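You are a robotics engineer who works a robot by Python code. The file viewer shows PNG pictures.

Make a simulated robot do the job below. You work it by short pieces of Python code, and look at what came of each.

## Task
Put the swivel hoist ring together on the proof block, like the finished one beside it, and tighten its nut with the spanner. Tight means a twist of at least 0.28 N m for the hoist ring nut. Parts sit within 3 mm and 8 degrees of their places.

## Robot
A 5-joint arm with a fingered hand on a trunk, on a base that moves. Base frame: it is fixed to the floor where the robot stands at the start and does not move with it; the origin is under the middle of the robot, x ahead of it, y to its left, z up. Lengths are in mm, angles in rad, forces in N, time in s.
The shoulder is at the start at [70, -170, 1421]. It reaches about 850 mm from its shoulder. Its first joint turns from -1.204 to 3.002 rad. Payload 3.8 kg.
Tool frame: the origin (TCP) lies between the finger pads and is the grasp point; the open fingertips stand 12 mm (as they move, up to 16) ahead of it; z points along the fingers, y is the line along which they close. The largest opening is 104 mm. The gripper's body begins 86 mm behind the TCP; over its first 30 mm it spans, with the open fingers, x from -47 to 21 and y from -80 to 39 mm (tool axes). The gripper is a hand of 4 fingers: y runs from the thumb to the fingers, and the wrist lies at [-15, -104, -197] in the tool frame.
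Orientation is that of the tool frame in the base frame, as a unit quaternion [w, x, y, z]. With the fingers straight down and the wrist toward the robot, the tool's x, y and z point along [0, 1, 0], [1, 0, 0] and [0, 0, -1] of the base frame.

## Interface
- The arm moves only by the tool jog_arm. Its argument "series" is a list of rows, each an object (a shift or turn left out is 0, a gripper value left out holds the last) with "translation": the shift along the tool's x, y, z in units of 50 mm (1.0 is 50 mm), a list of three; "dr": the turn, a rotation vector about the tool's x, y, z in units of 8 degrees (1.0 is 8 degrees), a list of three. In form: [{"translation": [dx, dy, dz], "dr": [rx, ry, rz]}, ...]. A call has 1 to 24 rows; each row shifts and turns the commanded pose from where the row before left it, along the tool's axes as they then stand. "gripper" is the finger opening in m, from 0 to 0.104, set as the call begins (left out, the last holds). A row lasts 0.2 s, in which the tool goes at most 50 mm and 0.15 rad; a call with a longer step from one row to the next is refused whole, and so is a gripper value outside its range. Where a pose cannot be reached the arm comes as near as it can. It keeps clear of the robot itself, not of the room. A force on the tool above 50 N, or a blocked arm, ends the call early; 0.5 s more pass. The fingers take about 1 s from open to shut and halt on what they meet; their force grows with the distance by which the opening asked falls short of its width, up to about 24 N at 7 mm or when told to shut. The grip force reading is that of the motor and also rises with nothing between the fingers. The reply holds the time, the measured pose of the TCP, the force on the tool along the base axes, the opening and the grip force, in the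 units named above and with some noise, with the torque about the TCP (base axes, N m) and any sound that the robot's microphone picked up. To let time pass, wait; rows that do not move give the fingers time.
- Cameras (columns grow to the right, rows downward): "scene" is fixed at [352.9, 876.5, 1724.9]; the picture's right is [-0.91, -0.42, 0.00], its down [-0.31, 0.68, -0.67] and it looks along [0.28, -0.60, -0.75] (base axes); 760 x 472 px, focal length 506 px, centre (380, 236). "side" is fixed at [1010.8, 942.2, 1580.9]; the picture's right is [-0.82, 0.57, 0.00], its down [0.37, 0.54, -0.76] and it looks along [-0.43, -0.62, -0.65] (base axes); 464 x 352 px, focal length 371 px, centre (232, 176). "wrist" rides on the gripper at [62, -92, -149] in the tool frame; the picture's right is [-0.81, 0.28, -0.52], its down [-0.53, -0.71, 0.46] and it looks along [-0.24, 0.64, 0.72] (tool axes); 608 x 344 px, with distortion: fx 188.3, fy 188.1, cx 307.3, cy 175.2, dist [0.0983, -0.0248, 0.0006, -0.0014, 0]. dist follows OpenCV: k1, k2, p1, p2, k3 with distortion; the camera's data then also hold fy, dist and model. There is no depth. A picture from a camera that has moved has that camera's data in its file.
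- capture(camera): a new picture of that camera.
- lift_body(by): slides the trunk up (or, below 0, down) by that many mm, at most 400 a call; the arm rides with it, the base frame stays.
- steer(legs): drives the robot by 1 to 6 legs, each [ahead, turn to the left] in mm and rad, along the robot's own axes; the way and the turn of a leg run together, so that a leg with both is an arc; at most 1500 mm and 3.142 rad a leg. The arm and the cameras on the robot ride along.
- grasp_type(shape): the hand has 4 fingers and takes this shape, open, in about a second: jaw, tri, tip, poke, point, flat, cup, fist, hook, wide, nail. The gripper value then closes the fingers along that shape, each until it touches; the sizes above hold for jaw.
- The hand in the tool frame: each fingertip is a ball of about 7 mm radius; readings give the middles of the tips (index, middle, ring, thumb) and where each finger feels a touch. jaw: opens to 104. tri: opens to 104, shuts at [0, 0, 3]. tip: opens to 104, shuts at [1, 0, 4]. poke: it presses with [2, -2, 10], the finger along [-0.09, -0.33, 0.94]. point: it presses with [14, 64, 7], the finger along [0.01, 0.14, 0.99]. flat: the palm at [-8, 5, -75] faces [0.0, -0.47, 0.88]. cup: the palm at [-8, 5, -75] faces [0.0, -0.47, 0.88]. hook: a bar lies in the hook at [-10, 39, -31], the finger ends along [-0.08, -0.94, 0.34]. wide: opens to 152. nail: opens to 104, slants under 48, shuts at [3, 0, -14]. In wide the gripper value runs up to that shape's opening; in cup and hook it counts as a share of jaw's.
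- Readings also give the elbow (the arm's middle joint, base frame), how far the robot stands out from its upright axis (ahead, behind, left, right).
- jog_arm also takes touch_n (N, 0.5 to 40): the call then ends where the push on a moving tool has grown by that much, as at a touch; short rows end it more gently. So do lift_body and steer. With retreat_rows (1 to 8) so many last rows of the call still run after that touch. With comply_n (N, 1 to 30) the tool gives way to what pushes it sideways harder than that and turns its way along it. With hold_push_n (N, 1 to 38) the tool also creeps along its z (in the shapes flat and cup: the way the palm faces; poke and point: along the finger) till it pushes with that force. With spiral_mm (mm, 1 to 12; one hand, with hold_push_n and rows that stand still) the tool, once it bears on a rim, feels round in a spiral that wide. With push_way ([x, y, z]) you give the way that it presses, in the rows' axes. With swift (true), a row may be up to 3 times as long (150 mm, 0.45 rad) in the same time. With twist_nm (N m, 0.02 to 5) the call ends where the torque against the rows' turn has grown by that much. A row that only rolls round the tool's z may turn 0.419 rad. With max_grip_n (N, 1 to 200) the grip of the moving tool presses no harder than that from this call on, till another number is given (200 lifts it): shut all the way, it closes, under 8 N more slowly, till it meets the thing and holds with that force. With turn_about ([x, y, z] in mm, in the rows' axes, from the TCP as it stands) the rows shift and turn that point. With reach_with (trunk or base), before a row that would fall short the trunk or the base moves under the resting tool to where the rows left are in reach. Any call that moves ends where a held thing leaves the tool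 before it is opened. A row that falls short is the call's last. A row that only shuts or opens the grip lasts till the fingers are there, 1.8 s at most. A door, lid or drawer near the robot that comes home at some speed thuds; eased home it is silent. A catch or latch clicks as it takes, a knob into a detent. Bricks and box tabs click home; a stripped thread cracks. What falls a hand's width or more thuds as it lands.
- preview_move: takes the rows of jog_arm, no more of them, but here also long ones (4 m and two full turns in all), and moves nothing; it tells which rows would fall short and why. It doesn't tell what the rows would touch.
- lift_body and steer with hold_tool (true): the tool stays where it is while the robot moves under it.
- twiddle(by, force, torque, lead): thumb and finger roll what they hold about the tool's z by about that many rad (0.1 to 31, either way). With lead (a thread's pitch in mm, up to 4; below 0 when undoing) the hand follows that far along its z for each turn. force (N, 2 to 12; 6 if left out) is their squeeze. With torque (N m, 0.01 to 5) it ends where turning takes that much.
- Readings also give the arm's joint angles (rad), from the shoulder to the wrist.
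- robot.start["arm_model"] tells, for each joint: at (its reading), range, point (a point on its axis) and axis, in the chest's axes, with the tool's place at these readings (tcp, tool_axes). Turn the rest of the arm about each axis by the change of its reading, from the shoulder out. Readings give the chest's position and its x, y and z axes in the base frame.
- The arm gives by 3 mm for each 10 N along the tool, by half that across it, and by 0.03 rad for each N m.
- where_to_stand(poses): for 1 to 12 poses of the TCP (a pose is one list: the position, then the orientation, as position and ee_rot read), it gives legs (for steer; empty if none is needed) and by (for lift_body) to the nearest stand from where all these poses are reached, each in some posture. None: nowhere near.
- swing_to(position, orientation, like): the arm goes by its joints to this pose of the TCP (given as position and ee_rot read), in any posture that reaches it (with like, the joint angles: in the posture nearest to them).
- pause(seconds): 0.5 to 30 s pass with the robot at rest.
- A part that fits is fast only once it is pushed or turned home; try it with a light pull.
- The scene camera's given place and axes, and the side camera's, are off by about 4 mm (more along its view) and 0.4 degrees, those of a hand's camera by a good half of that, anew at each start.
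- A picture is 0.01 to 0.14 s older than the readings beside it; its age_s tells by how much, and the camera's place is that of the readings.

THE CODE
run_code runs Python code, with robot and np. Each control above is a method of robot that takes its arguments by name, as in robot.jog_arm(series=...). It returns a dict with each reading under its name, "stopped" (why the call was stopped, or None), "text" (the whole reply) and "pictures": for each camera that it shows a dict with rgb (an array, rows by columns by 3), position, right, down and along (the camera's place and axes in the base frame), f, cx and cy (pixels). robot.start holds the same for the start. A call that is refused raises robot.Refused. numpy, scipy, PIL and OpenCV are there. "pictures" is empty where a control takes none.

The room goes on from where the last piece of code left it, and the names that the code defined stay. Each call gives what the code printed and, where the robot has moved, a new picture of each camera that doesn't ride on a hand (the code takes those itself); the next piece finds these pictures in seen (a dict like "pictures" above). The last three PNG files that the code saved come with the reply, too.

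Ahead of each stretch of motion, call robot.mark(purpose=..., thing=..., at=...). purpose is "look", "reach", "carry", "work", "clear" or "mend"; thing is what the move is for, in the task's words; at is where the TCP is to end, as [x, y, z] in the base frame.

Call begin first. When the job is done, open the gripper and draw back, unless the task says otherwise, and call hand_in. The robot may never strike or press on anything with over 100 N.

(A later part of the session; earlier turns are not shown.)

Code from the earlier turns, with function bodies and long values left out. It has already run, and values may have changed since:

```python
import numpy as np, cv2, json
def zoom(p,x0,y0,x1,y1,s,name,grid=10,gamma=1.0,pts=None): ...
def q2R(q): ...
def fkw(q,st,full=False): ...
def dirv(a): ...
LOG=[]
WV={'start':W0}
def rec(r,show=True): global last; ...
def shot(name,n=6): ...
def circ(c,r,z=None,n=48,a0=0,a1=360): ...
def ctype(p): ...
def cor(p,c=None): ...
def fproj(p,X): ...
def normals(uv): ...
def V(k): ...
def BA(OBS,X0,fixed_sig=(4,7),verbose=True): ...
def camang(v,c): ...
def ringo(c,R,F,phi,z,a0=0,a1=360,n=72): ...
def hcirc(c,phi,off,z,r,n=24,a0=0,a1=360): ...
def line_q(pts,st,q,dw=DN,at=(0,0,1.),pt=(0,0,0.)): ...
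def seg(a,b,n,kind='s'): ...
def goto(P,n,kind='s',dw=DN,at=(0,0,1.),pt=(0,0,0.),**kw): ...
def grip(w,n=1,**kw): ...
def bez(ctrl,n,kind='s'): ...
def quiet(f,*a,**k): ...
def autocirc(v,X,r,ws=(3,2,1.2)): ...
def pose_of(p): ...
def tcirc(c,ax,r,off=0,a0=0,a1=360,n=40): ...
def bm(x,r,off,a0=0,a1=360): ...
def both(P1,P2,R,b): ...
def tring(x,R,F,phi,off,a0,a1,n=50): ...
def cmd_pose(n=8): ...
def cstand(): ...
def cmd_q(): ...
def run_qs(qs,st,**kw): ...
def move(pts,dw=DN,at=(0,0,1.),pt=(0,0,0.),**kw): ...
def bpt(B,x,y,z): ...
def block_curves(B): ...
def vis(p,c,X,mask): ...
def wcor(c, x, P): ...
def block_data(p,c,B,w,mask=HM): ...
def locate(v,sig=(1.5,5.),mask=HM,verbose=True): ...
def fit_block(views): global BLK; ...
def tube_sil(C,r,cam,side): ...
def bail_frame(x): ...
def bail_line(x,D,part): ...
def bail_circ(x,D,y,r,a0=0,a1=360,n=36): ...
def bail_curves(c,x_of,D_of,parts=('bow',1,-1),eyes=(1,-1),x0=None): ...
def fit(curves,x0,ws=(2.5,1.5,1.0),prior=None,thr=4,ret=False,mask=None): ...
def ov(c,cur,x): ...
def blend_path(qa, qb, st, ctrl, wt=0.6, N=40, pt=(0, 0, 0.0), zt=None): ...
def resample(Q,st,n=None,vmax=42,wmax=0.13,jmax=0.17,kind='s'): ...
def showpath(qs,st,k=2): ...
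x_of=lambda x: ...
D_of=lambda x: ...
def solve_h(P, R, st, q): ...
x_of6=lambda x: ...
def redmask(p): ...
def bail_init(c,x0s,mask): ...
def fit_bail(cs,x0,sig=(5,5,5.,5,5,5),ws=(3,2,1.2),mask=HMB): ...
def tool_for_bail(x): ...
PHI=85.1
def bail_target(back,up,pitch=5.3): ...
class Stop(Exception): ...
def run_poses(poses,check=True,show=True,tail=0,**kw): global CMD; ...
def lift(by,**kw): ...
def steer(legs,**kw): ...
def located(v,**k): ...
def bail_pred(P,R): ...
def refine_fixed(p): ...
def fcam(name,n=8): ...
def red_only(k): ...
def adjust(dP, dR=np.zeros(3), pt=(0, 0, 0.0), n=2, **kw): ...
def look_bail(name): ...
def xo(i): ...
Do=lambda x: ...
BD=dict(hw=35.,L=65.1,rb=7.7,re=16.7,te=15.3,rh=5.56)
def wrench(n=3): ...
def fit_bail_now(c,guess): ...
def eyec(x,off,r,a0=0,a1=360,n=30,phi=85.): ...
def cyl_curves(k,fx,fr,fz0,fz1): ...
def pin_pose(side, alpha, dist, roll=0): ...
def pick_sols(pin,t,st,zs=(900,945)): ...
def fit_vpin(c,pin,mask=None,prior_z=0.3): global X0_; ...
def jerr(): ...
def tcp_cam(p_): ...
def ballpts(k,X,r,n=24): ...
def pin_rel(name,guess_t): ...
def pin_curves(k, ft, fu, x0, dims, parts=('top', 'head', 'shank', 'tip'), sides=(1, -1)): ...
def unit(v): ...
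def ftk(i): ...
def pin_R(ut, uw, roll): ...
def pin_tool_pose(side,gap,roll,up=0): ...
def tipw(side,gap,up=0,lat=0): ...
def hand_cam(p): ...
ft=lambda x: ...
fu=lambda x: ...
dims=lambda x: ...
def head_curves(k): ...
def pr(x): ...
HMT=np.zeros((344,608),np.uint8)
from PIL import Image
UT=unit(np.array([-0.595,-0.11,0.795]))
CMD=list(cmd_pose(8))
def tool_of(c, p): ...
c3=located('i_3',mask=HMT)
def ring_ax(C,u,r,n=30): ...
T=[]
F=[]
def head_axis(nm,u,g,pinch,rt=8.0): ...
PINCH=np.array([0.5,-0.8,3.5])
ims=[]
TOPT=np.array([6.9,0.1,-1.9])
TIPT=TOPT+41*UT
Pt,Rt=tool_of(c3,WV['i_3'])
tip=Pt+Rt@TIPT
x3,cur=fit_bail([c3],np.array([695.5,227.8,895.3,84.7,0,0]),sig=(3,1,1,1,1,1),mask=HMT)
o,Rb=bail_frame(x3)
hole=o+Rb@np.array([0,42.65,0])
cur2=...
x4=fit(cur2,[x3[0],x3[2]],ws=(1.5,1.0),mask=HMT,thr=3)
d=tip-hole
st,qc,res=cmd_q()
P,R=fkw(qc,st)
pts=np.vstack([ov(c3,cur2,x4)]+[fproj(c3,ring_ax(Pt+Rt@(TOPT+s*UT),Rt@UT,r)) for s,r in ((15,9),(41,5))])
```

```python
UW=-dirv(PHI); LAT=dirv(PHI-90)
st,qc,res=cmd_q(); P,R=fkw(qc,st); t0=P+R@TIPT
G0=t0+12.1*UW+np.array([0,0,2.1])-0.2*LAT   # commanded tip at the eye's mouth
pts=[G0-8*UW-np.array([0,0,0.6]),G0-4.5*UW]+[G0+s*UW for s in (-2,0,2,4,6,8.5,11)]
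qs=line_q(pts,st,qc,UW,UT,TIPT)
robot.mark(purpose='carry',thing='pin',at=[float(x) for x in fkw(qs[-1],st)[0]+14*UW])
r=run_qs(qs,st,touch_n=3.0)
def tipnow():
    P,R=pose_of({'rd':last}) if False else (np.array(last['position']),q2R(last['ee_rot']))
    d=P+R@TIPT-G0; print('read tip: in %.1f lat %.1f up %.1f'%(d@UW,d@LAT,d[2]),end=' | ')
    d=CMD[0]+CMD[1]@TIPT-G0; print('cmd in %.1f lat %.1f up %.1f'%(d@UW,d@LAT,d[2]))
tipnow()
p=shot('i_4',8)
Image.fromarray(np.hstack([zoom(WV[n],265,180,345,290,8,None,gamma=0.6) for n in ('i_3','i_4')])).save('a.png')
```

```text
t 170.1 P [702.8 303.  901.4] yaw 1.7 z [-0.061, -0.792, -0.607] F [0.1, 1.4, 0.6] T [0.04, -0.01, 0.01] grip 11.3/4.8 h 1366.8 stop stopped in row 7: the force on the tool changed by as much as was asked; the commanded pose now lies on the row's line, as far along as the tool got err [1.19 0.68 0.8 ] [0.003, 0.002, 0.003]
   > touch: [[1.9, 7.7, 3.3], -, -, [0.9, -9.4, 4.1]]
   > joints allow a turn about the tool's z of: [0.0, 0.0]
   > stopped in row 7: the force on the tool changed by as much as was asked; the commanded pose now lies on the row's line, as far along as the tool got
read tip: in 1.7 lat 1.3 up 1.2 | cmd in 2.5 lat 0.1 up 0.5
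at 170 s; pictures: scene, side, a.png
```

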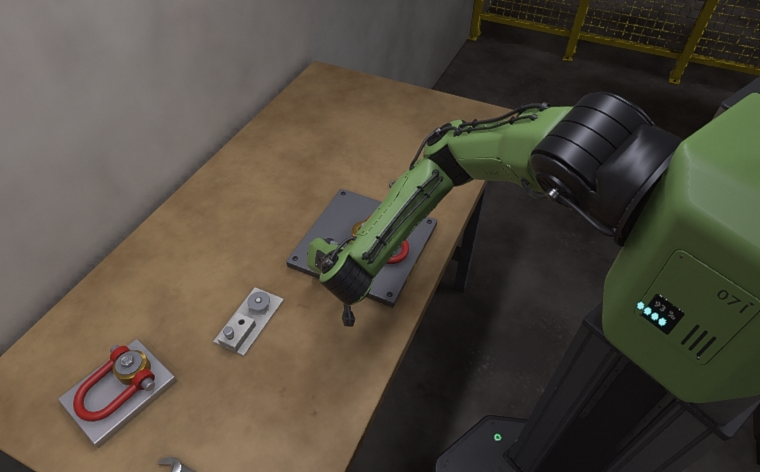

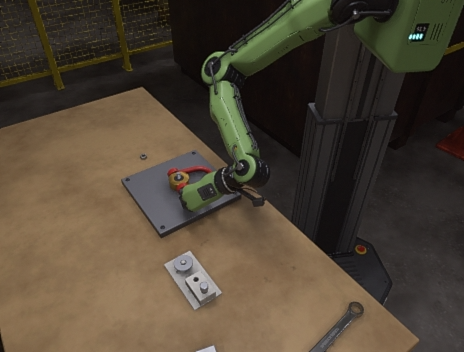

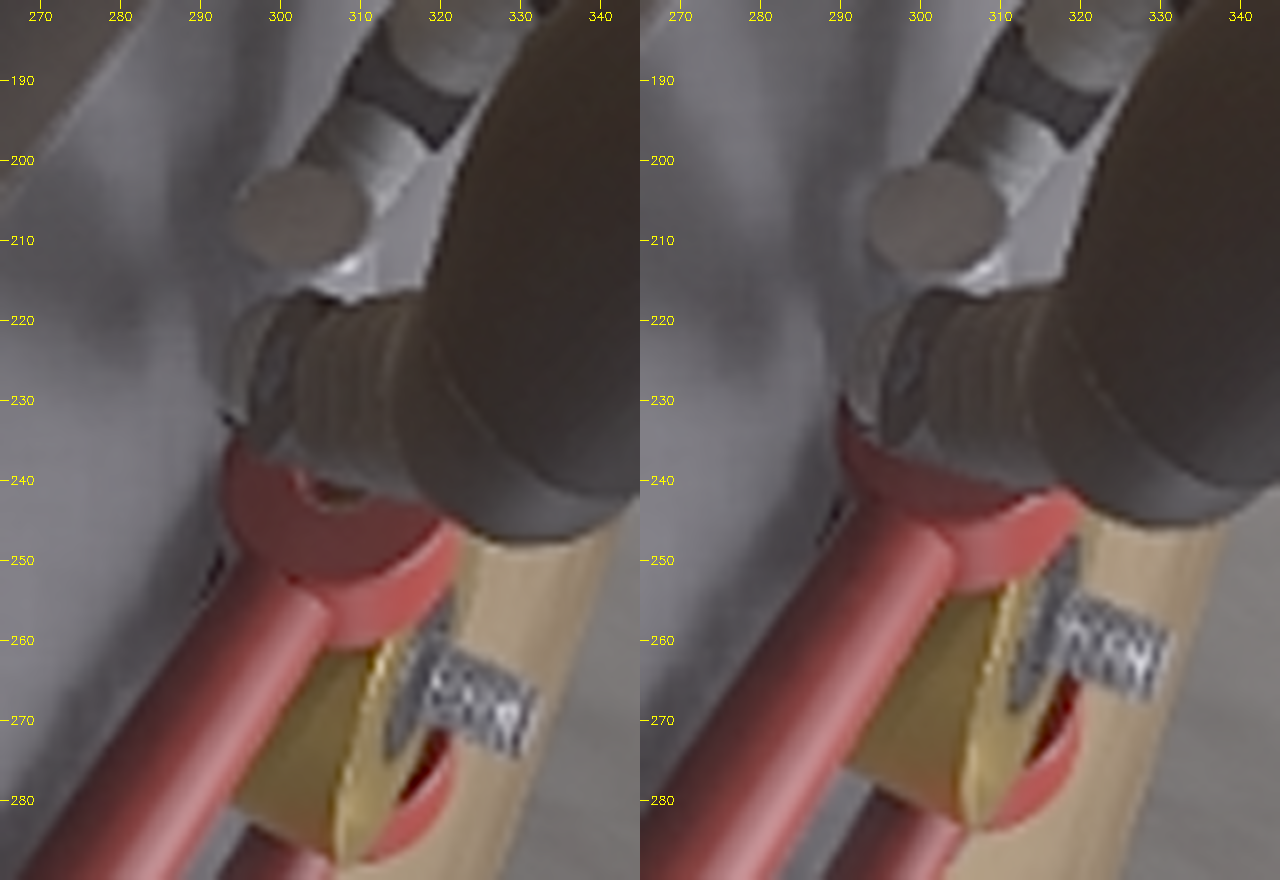

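```python
def rel(nm,pinch=None,u=None,x0=np.array([696,228,895.4,84.5,4,0]),side=1,mask=None):
    mask=HMT if mask is None else mask
    pinch=PINCH if pinch is None else pinch; u=UT if u is None else u
    p=WV[nm]; c=located(nm,mask=mask); Pt,Rt=tool_of(c,p)
    top,x,pts,_=head_axis(nm,u,(8.5,2.2),pinch)
    xb,cur=fit_bail([c],x0,sig=(3,2,1,1,1,1),mask=mask)
    o,Rb=bail_frame(xb); hole=o+Rb@np.array([0,42.65*side,0])
    for name,s in (('top',0),('tip',41)):
        d=Pt+Rt@(top+s*u)-hole; print(name,'in %.1f lat %.1f up %.1f'%(-side*d@Rb[:,1],d@Rb[:,0],d[2]))
    print('dir',Rt@u,'top',top,'tool',Pt,'read',pose_of(p)[0])
    return c,np.vstack([pts,ov(c,cur,xb)])
for nm in ('i_3','i_4'):
    c,pts=rel(nm)
print(last['fingertips'],last['touch'])
Image.fromarray(np.hstack([zoom(WV['i_3'],280,190,330,260,12,None,gamma=0.5),zoom(c,280,190,330,260,12,None,gamma=0.5,pts=pts)])).save('a.png')
Image.fromarray(zoom(c,200,150,380,344,5,None,gamma=0.6,pts=pts)).save('b.png')
```

```text
i_3 shift [ 0.2   0.43 -1.22] turn [1.56 1.6  1.67] n [45, 9, 27, 0, 28, 0, 0, 0] med 0.3
fit [8.71 1.85 8.47] n 30 med 0.17
fit [695.89 229.3  895.66  84.46   4.7    0.2 ] n 164 med 0.18
top in -52.4 lat -0.8 up -2.5
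tip in -11.4 lat -0.3 up -2.6
dir [-0.08 -1.   -0.  ] top [ 7.17  0.16 -2.33] tool [705.25 317.71 897.47] read [703.1 318.4 898.1]
i_4 shift [ 0.1   1.32 -0.45] turn [-4.41  4.38  1.09] n [49, 13, 23, 0, 29, 0, 0, 0] med 0.3
fit [8.06 2.62 8.7 ] n 30 med 0.19
fit [694.39 228.13 896.79  82.61   4.32   0.07] n 163 med 0.22
top in -38.7 lat -2.4 up -1.4
tip in 2.3 lat -0.5 up -1.3
dir [-0.08 -1.    0.  ] top [ 7.39  0.09 -1.34] tool [703.33 303.53 900.46] read [702.8 303.  901.4]
[[1.6, 11.6, 4.6], [-7.9, -2.1, -56.8], [-24.4, -5.1, -64.7], [1.4, -15.0, 2.9]] [[1.9, 7.7, 3.3], None, None, [0.9, -9.4, 4.1]]
at 170 s; pictures: a.png, b.png
```

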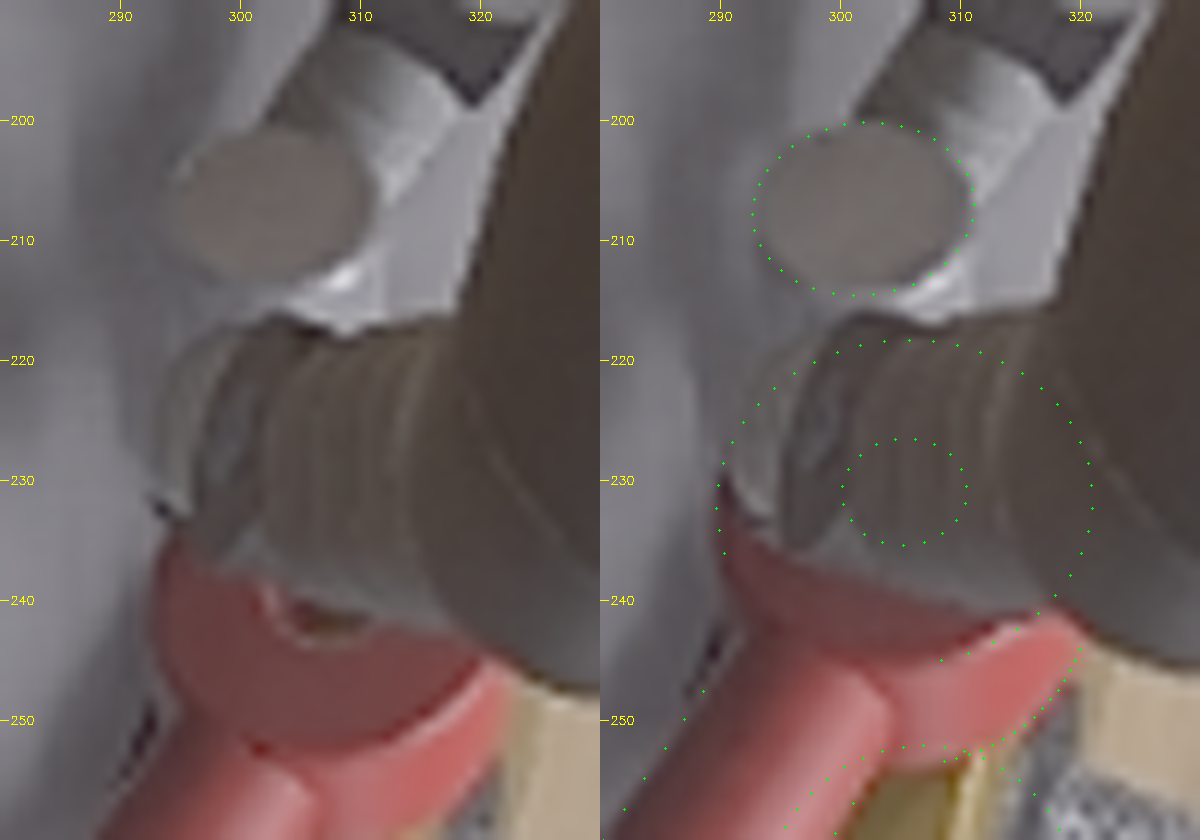

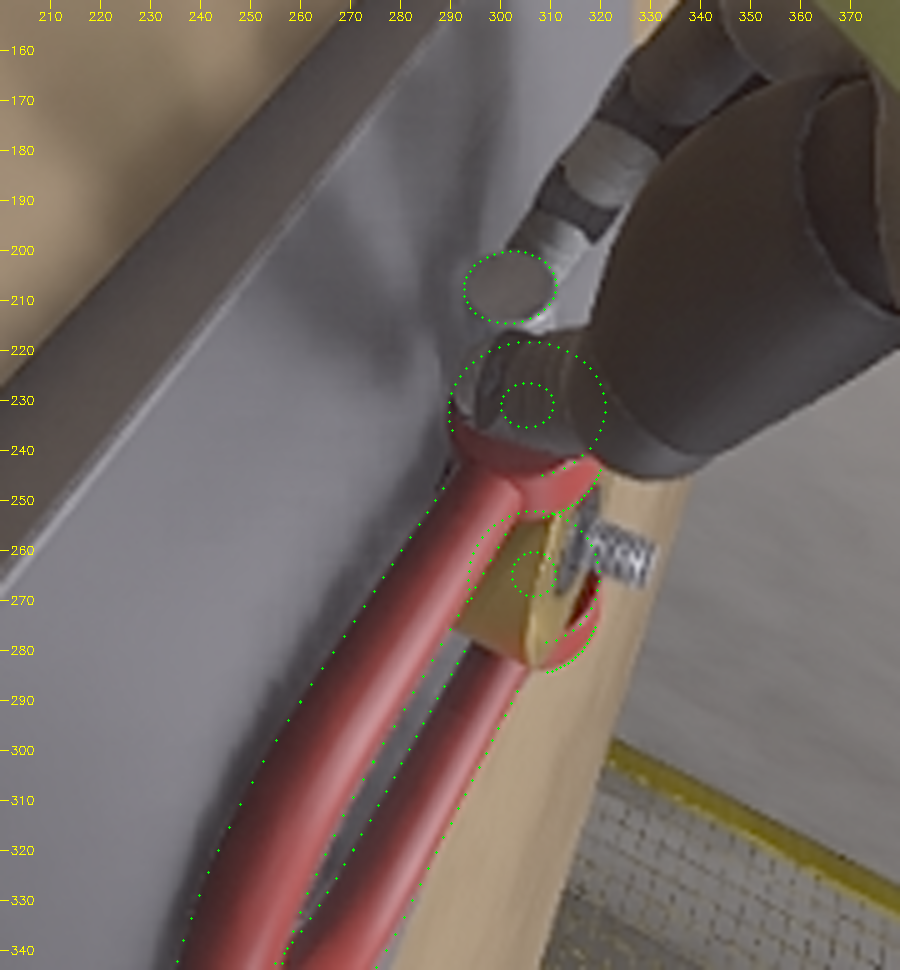

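```python
print(last['text'])
for l in LOG[-8:]: print(l['clock'],l['force'],l.get('mean force'),l['ft_torque'])
r=rec(robot.pause(seconds=1.0),True)
```

```text
clock: 170.1
position: [702.8, 303.0, 901.4]
ee_rot: [0.272, 0.603, 0.664, -0.35]
force: [0.1, 1.4, 0.6]
ft_torque: [0.04, -0.01, 0.01]
grip_width: 11.3
gripper_force: 4.8
shape: tip
fingertips: [[1.6, 11.6, 4.6], [-7.9, -2.1, -56.8], [-24.4, -5.1, -64.7], [1.4, -15.0, 2.9]]
touch: [[1.9, 7.7, 3.3], -, -, [0.9, -9.4, 4.1]]
joint angles: [-0.501, 0.873, 0.0, 1.813, 0.0, -1.805, 0.934]
elbow: [520.0, 199.6, 1161.9]
joints allow a turn about the tool's z of: [0.0, 0.0]
trunk travel left (down, up): [-819.0, 121.0]
robot x, y, heading: [141.9, 400.8, 1.103]
stands out: [308.0, 272.0, 309.0, 575.0]
chest position: [143.7, 403.3, 1366.8]
chest axes: [[0.4523, 0.8919, -0.0003], [-0.8919, 0.4523, 0.0002], [0.0003, 0.0002, 1.0]]
stopped in row 7: the force on the tool changed by as much as was asked; the commanded pose now lies on the row's line, as far along as the tool got
154.0 [-0.5, -0.6, 0.4] None [-0.02, -0.01, 0.01]
154.5 [-0.8, 0.5, -0.4] None [0.01, -0.02, 0.02]
156.7 [-0.1, -0.3, 0.0] [-0.16, 0.21, 0.0] [-0.01, -0.03, 0.0]
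158.5 [-0.3, 0.2, -1.0] None [0.03, 0.03, -0.02]
163.4 [0.5, -0.1, -0.3] None [0.02, 0.02, -0.01]
165.7 [0.6, -0.8, -0.4] None [0.01, 0.04, 0.05]
168.1 [-0.9, 0.7, -0.1] None [0.0, 0.03, -0.02]
170.1 [0.1, 1.4, 0.6] None [0.04, -0.01, 0.01]
clock: 171.1
position: [702.7, 303.0, 901.4]
ee_rot: [0.272, 0.603, 0.664, -0.35]
force: [0.4, 1.3, -0.4]
mean force: [0.61, 1.45, -0.14]
ft_torque: [0.05, 0.02, 0.02]
grip_width: 11.3
gripper_force: 5.2
shape: tip
fingertips: [[1.6, 11.6, 4.6], [-7.9, -2.1, -56.8], [-24.4, -5.1, -64.7], [1.4, -15.0, 2.9]]
touch: [[2.4, 8.5, 3.6], -, -, [0.8, -9.5, 4.0]]
joint angles: [-0.501, 0.873, 0.0, 1.813, 0.0, -1.805, 0.934]
elbow: [520.0, 199.6, 1161.9]
trunk travel left (down, up): [-819.0, 121.0]
robot x, y, heading: [141.9, 400.8, 1.103]
stands out: [308.0, 272.0, 309.0, 575.0]
chest position: [143.7, 403.2, 1366.8]
chest axes: [[0.4522, 0.8919, -0.0002], [-0.8919, 0.4522, 0.0002], [0.0003, 0.0001, 1.0]]
at 171 s; pictures: scene, side
```

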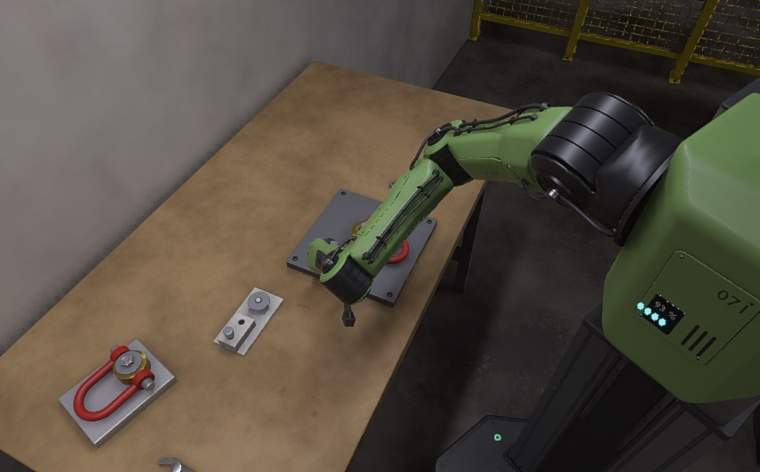

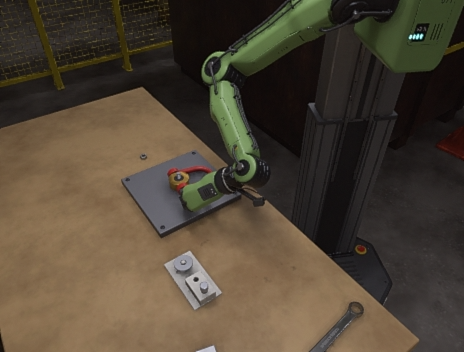

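```python
S=fcam('scene',10); D=fcam('side',10)
P,R=np.array(last['position']),q2R(last['ee_rot'])
TOP2=np.array([7.4,0.1,-1.4])
ims=[]
for c in (S,D):
    uv=fproj(c,np.array([P+R@(TOP2+30*UT)]))[0]; x,y=int(uv[0]),int(uv[1])
    pts=np.vstack([fproj(c,ring_ax(P+R@(TOP2+s*UT),R@UT,r,16)) for s,r in ((0,9),(15,9),(41,5))])
    ims.append(np.vstack([zoom(c,x-25,y-20,x+25,y+20,14,None,gamma=0.6),zoom(c,x-25,y-20,x+25,y+20,14,None,gamma=0.6,pts=pts)]))
Image.fromarray(np.hstack(ims)).save('a.png')
```

```text
at 171 s; pictures: a.png
```

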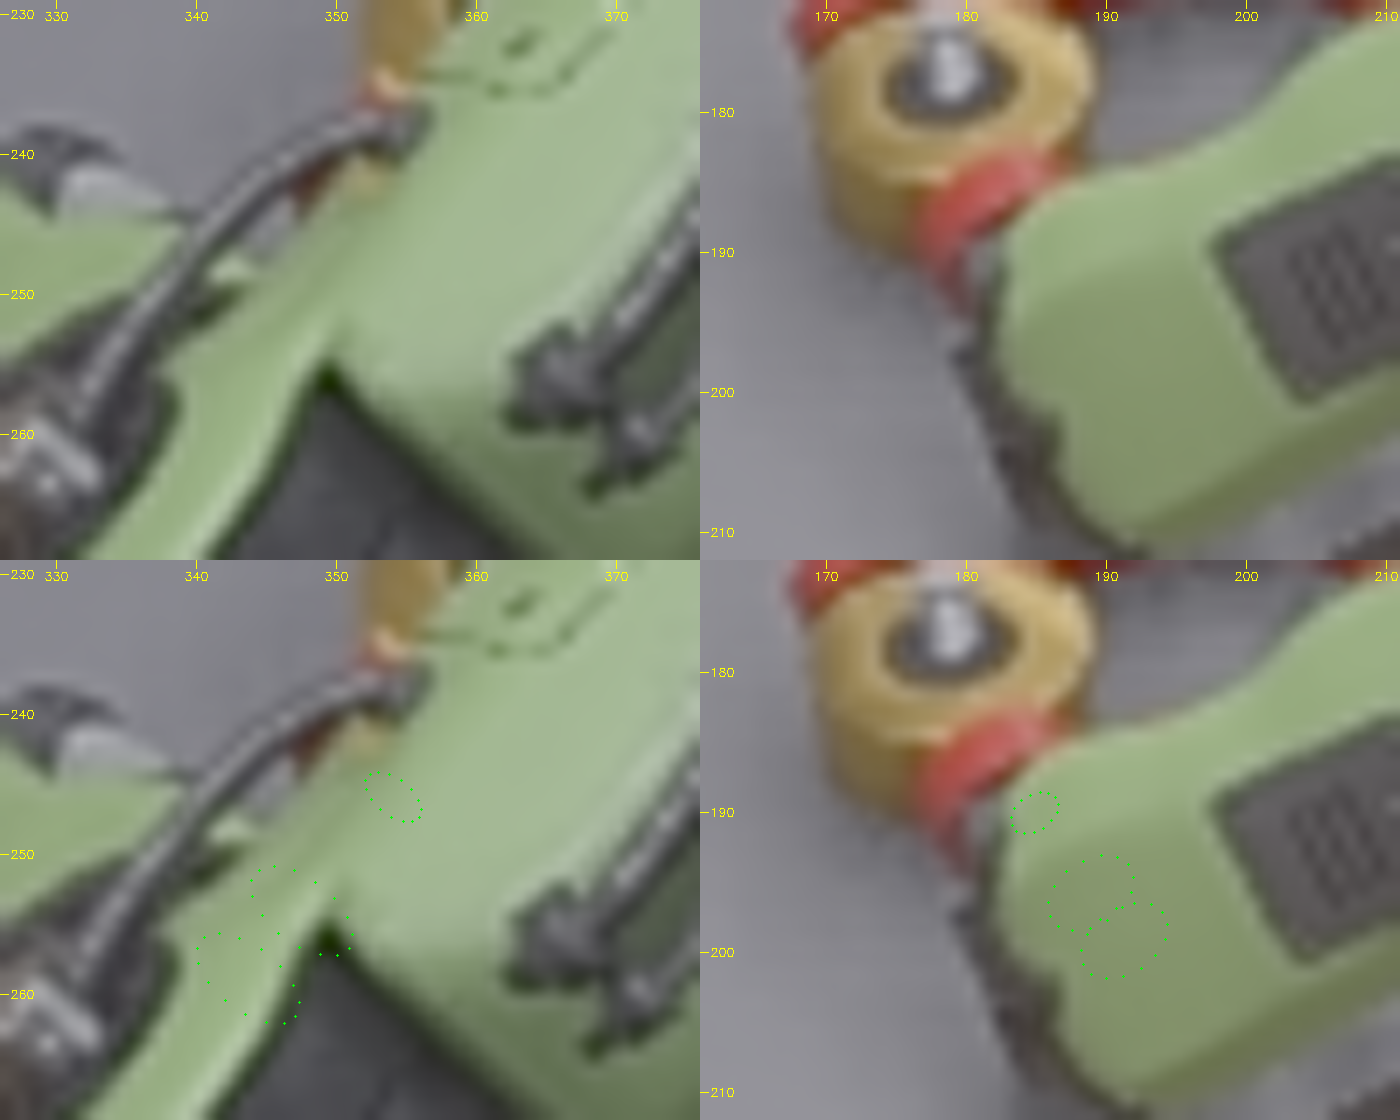

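```python
p=shot('i_5',24)
def face(nm,box=(288,195,318,220)):
    a=WV[nm]['f32'].astype(np.float32); return a[box[1]:box[3],box[0]:box[2]]
ims=[]
for nm in ('i_1','i_3','i_5'):
    a=WV[nm]['f32'].astype(np.float32)[192:226,286:320]
    b=cv2.resize(a,None,fx=14,fy=14,interpolation=cv2.INTER_CUBIC)
    g=np.clip((b-30)*3.2,0,255)
    ch=np.clip(128+12*(b[...,0]-b[...,2]),0,255)
    ims.append(np.vstack([g,np.repeat(ch[...,None],3,2)]))
Image.fromarray(np.hstack(ims).astype(np.uint8)).save('a.png')
```

```text
at 171 s; pictures: a.png
```

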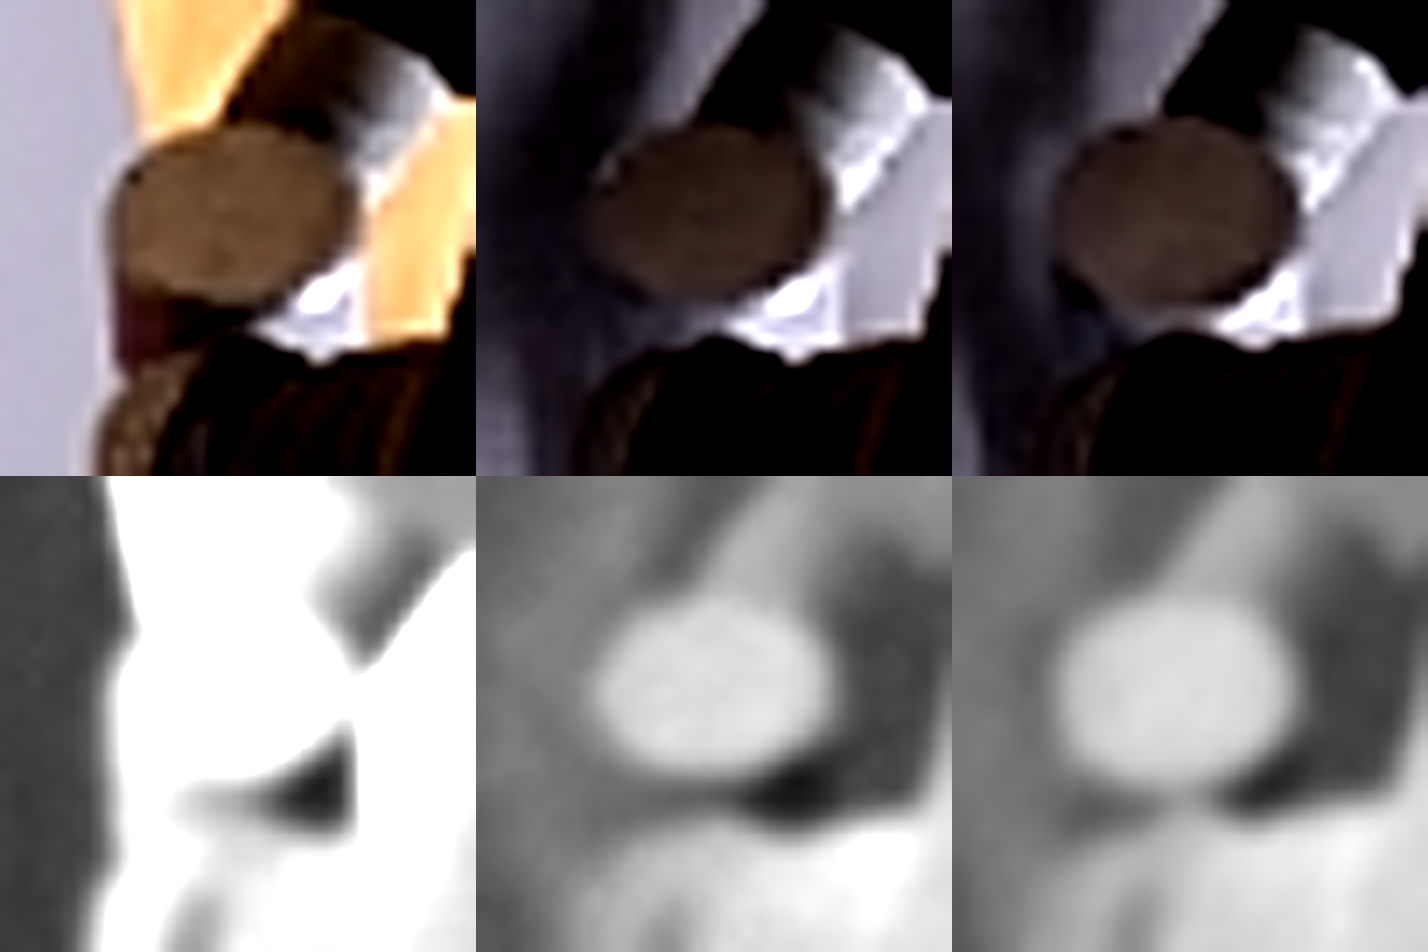

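```python
def face_fit(nm,u0,pinch,g=(8.3,2.2),rt=8.0,sr=0.3,ws=(1.2,0.8,0.6)):
    p=WV[nm]; c=cor(tcp_cam(p)); P,R=pose_of(p)
    lat=unit(np.array([0,1.,0])-u0[1]*u0); acr=np.cross(lat,u0)
    fu=lambda x:unit(u0+x[3]*lat+x[4]*acr)
    ft=lambda x:pinch-x[0]*fu(x)+x[1]*acr
    cur=[(c,lambda x:ring_ax(P+R@ft(x),R@fu(x),x[2],72))]
    x=fit(cur,[g[0],g[1],rt,0,0],ws=ws,thr=1.5,prior=lambda x:np.r_[(x[2]-rt)/sr,x[3]/0.3,x[4]/0.3])
    print('  top',ft(x),'u',np.round(fu(x),3).tolist(),'deg lat %.1f down %.1f'%(np.degrees(x[3]),np.degrees(x[4])))
    return ft(x),fu(x),ov(c,cur,x),c
ims=[];FF={}
for nm,g in (('i_2',(8.6,2.1)),('i_3',(8.6,2.1)),('i_4',(8.3,2.7)),('i_5',(8.3,2.7))):
    t,u,pts,c=face_fit(nm,UT,PINCH,g); FF[nm]=(t,u); ims.append(zoom(c,288,194,318,224,12,None,gamma=0.6,pts=pts,grid=0))
Image.fromarray(np.hstack(ims)).save('a.png')
```

```text
fit [ 7.52  2.05  8.63 -0.12  0.02] n 67 med 0.09
  top [ 6.41  0.93 -1.21] u [-0.568, -0.23, 0.79] deg lat -7.0 down 1.1
fit [ 7.64  2.31  8.75 -0.12  0.03] n 64 med 0.19
  top [ 6.62  0.92 -1.21] u [-0.56, -0.226, 0.797] deg lat -6.8 down 1.7
fit [ 7.92  3.36  8.59 -0.04  0.09] n 72 med 0.13
  top [ 7.27  0.41 -1.17] u [-0.514, -0.152, 0.844] deg lat -2.5 down 5.4
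fit [ 7.88  3.29  8.57 -0.03  0.08] n 71 med 0.14
  top [ 7.26  0.3  -1.15] u [-0.524, -0.14, 0.84] deg lat -1.7 down 4.8
at 171 s; pictures: a.png
```

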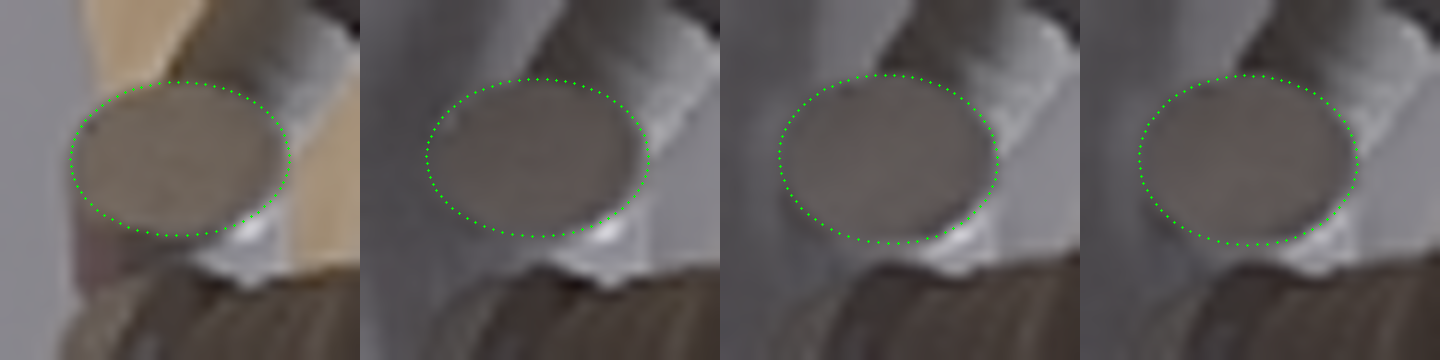

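```python
st,qc,res=cmd_q(); print(res); P,R=fkw(qc,st); t0=P+R@TIPT
Z=np.array([0,0,1.])
t1=t0+2.0*LAT+1.3*Z
pts=[t0+1.0*LAT+0.65*Z-0.3*UW,t1]+[t1+s*UW for s in (1.2,2.4,3.6,5,6.5,8,9.5)]
qs=line_q(pts,st,qc,UW,UT,TIPT)
r=run_qs(qs,st,touch_n=3.0,tail=3)
tipnow(); print(r.get('mean force'),r['fingertips'])
p=shot('i_6',12)
t,u,pts,c=face_fit('i_6',UT,PINCH,(8,3))
Image.fromarray(np.hstack([zoom(WV[n],265,180,345,290,8,None,gamma=0.6) for n in ('i_5','i_6')])).save('a.png')
```

```text
[ 0.15 -0.34  0.43  0.52  0.5  -0.16]
t 173.6 P [702.9 292.2 902.7] yaw 1.4 z [-0.052, -0.795, -0.605] F [-0.1, 0.2, 0.6] T [0.03, 0.03, -0.01] grip 11.0/5.2 h 1366.8 stop None err [ 0.07 -0.15  0.4 ] [-0.0, 0.003, -0.001]
   > mean force: [0.2, -0.36, -0.52]
   > touch: [[0.7, 8.2, 3.9], -, -, [0.7, -9.7, 4.4]]
   > joints allow a turn about the tool's z of: [0.0, 0.0]
read tip: in 12.5 lat 2.3 up 2.6 | cmd in 12.3 lat 2.3 up 2.2
[0.2, -0.36, -0.52] [[1.6, 11.6, 4.6], [-7.9, -2.1, -56.8], [-24.4, -5.1, -64.7], [1.4, -15.0, 2.9]]
fit [ 7.6   2.91  8.5  -0.06  0.03] n 72 med 0.1
  top [ 7.15  0.51 -0.86] u [-0.57, -0.173, 0.804] deg lat -3.7 down 1.5
at 174 s; pictures: scene, side, a.png
```

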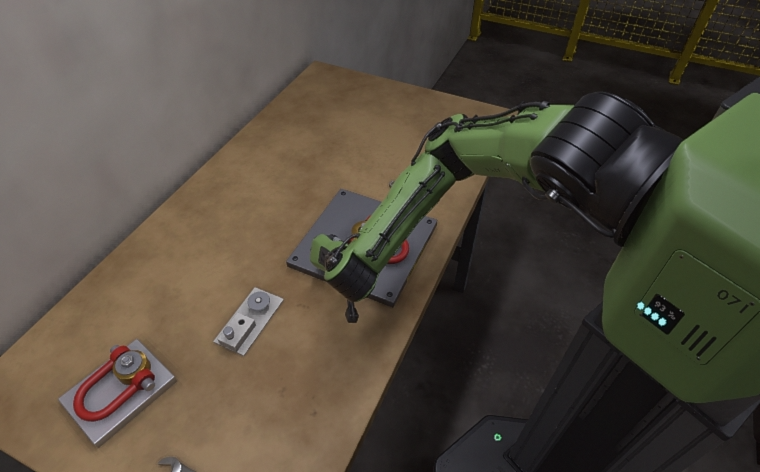

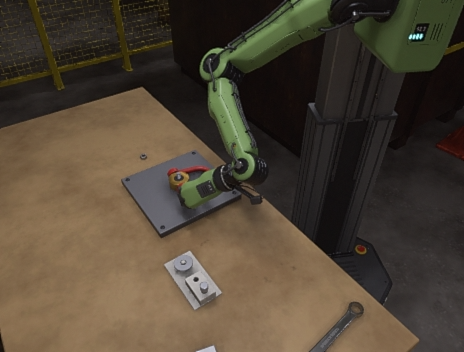

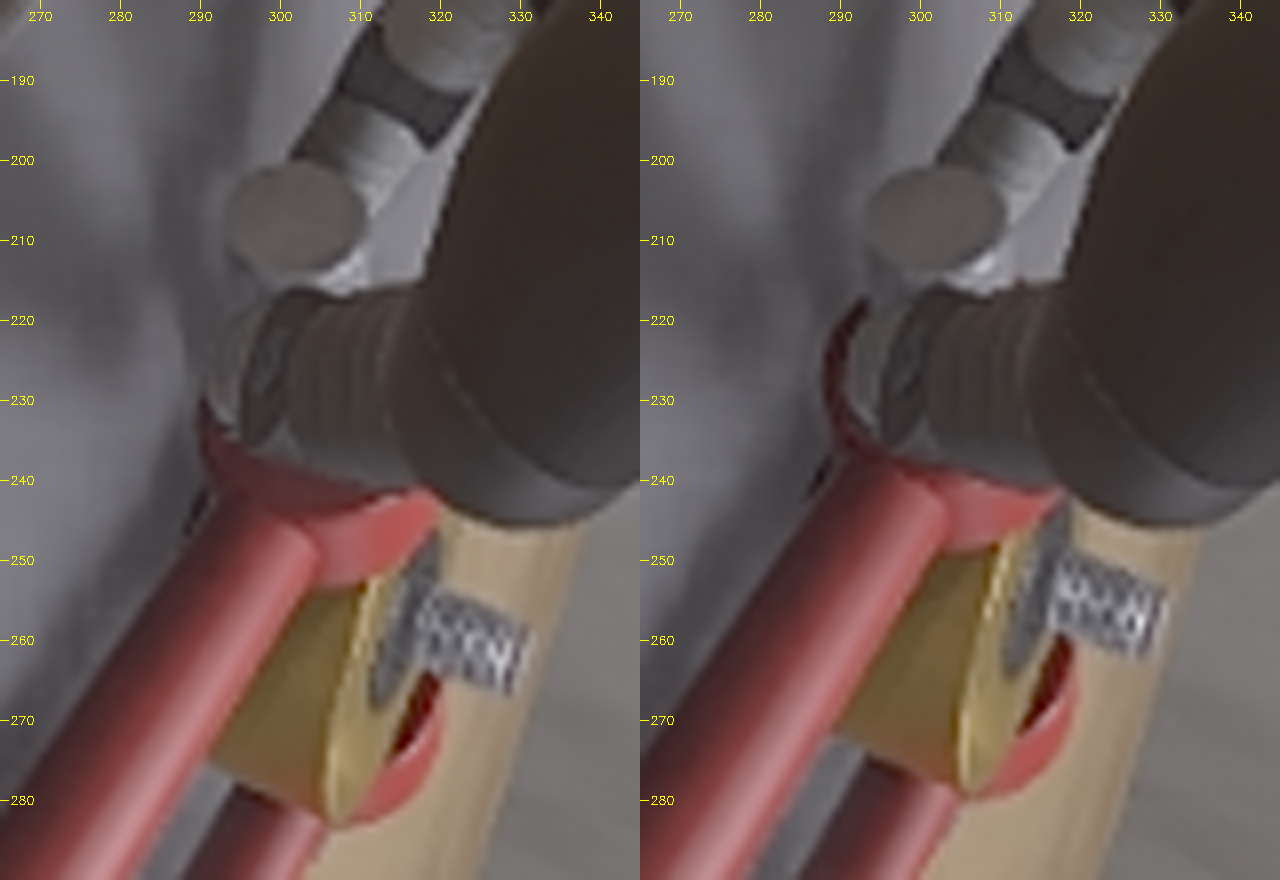

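```python
st,qc,res=cmd_q(); P,R=fkw(qc,st); t0=P+R@TIPT
pts=[t0+s*UW+l*LAT-0.3*Z for s,l in ((1.5,-0.4),(3,-0.8),(4.3,-1),(5.6,-1),(7,-1.1),(8.5,-1.2),(10,-1.3),(11.5,-1.4),(13,-1.5))]
qs=line_q(pts,st,qc,UW,UT,TIPT)
r=run_qs(qs,st,touch_n=3.0,tail=3)
tipnow(); print(r.get('mean force'),r['fingertips'])
p=shot('i_7',12)
t,u,pts,c=face_fit('i_7',UT,PINCH,(7.6,3))
Image.fromarray(np.hstack([zoom(WV[n],265,180,345,290,8,None,gamma=0.6) for n in ('i_6','i_7')])).save('a.png')
```

```text
t 175.7 P [701.  283.9 902.3] yaw 1.6 z [-0.04, -0.793, -0.608] F [0.2, -0.8, -0.4] T [-0.02, 0.0, -0.02] grip 12.7/5.4 h 1366.8 stop stopped in row 8: the force on the tool changed by as much as was asked; the commanded pose now lies on the row's line, as far along as the tool got err [ 0.09 -0.69  0.58] [0.004, 0.001, 0.001]
   > touch: [[0.5, 8.1, 4.2], -, -, [2.0, -10.4, 4.0]]
   > joints allow a turn about the tool's z of: [0.0, 0.0]
   > stopped in row 8: the force on the tool changed by as much as was asked; the commanded pose now lies on the row's line, as far along as the tool got
read tip: in 20.9 lat 1.3 up 2.0 | cmd in 20.2 lat 1.1 up 1.6
None [[0.4, 13.3, 3.1], [-7.9, -2.1, -56.8], [-24.4, -5.1, -64.7], [2.0, -15.3, 2.9]]
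fit [ 9.97  2.03  8.    0.16 -0.05] n 56 med 0.18
  top [ 8.45 -1.28 -2.97] u [-0.634, 0.048, 0.772] deg lat 9.2 down -2.6
at 176 s; pictures: scene, side, a.png
```

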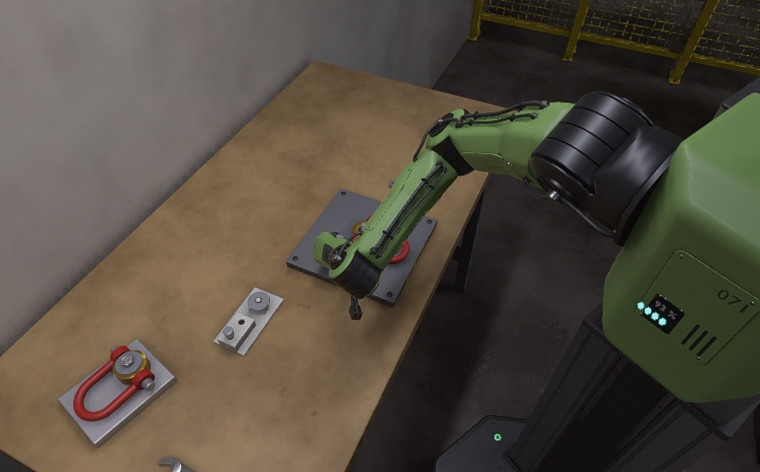

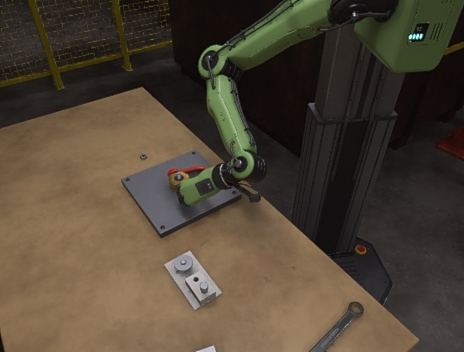

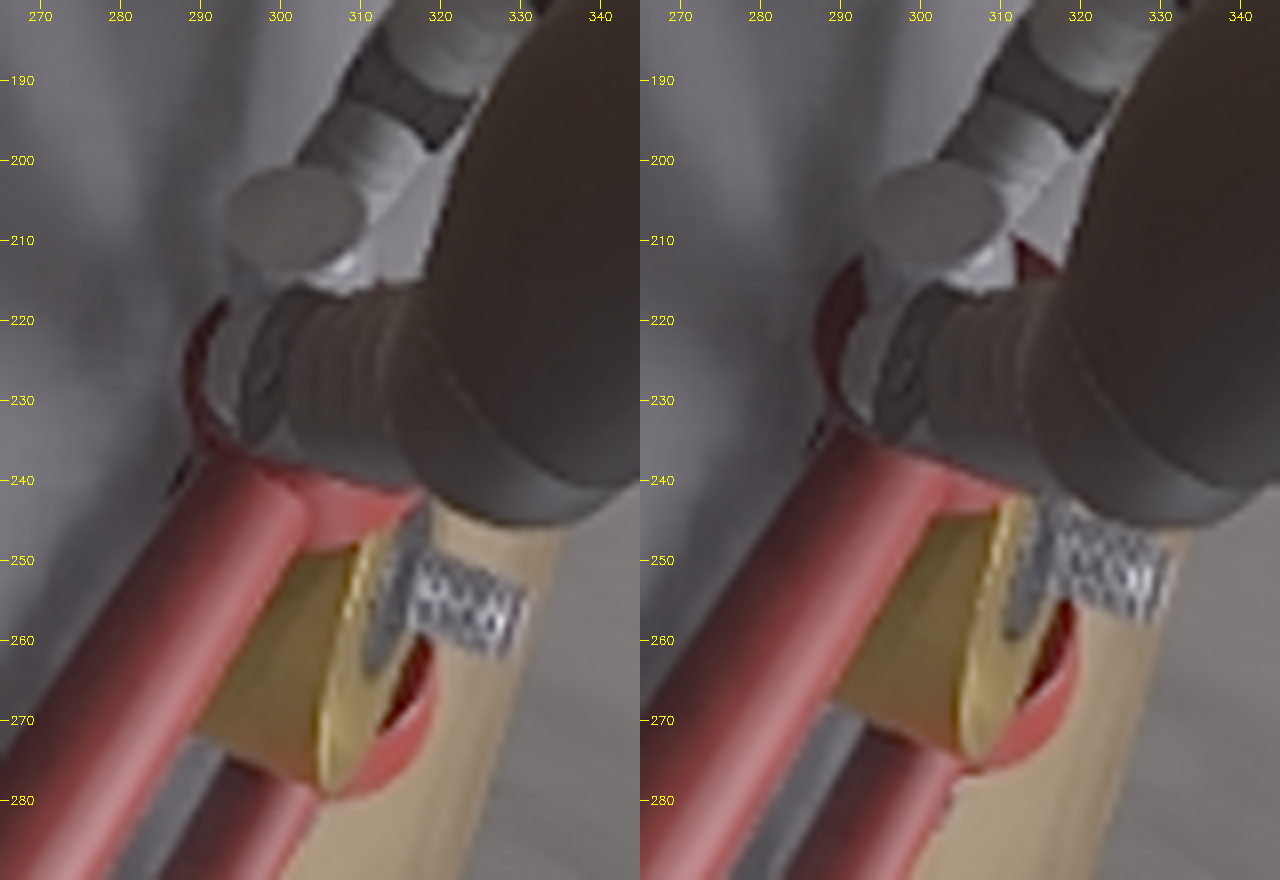

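```python
S=fcam('scene',12); D=fcam('side',12)
ims=[]
xb=np.array([695.8,228,895.4,84.5,4.5,0])
for c,s in ((D,14),(S,14)):
    uv=fproj(c,np.array([[680,228,900.]]))[0]; x,y=int(uv[0]),int(uv[1])
    cur=bail_curves(c,x_of6,D_of,x0=xb)
    pts=np.vstack([ov(c,cur,xb),fproj(c,circ([693.8,228.5,907.3],27.8))])
    ims.append(np.vstack([zoom(c,x-28,y-20,x+22,y+20,14,None,gamma=0.7),zoom(c,x-28,y-20,x+22,y+20,14,None,gamma=0.7,pts=pts)]))
Image.fromarray(np.hstack(ims)).save('a.png')
print([k for k in WV.keys()])
```

```text
['start', 't1', 'b_hi', 'b_1', 'b_2', 'b_3', 's_1', 's_2', 's_3', 'g_1', 'g_2', 'g_3', 's_4', 's_5', 's_6', 's_7', 'u_1', 'u_2', 'u_3', 'u_4', 'u_5', 'v_1', 'u_6', 'u_7', 'u_8', 'u_9', 'u_10', 'v_2', 'v_3', 'v_4', 'v_5', 'v_6', 'v_7', 'v_8', 'v_9', 'v_10', 'v_11', 'v_12', 'p_1', 'p_2', 'p_3', 'p_4', 'p_5', 'p_6', 'p_7', 'p_8', 'p_9', 'p_10', 'i_1', 'i_2', 'i_3', 'i_4', 'i_5', 'i_6', 'i_7']
at 176 s; pictures: a.png
```

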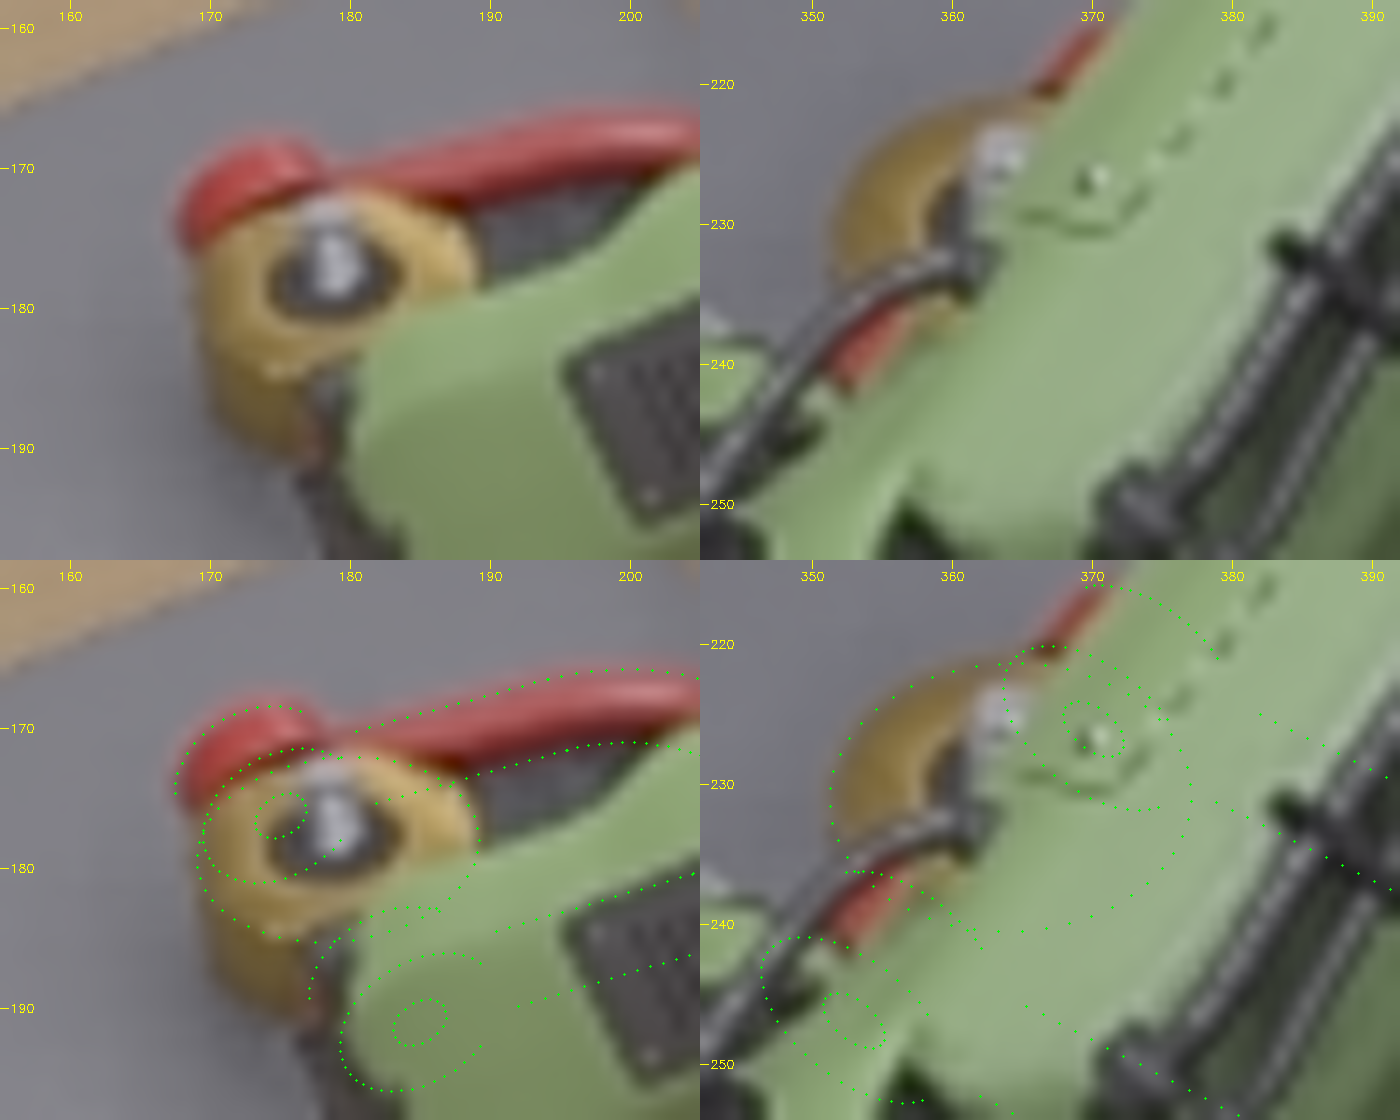

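```python
st,qc,res=cmd_q(); P,R=fkw(qc,st); t0=P+R@TIPT
pts=[t0+s*UW+l*LAT-0.3*Z for s,l in ((1.2,-0.3),(2.4,-0.6),(3.6,-0.8),(4.8,-0.9),(6,-1.0),(7.2,-1.0),(8.4,-1.0))]
qs=line_q(pts,st,qc,UW,UT,TIPT)
r=run_qs(qs,st,touch_n=7.0,tail=3)
tipnow(); print(r.get('mean force'),r['fingertips'])
p=shot('i_8',12)
Image.fromarray(np.hstack([zoom(WV[n],265,180,345,290,8,None,gamma=0.6) for n in ('i_7','i_8')])).save('a.png')
```

```text
t 178.0 P [700.5 281.8 903.1] yaw 1.5 z [-0.034, -0.79, -0.612] F [-0.1, 2.3, -1.0] T [-0.02, 0.01, -0.05] grip 13.6/5.0 h 1366.8 stop stopped in row 9: the force on the tool changed by as much as was asked; the commanded pose now lies on the row's line, as far along as the tool got err [0.56 1.77 1.1 ] [0.002, 0.001, -0.004]
   > mean force: [-0.51, 5.92, 0.25]
   > touch: [[0.9, 9.5, 3.6], -, -, [-0.3, -12.1, 6.9]]
   > joints allow a turn about the tool's z of: [0.0, 0.0]
   > stopped in row 9: the force on the tool changed by as much as was asked; the commanded pose now lies on the row's line, as far along as the tool got
read tip: in 23.0 lat 1.0 up 2.6 | cmd in 24.8 lat 0.7 up 1.6
[-0.51, 5.92, 0.25] [[0.3, 13.0, 4.0], [-7.9, -2.1, -56.8], [-24.4, -5.1, -64.7], [0.5, -14.6, 2.2]]
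at 178 s; pictures: scene, side, a.png
```

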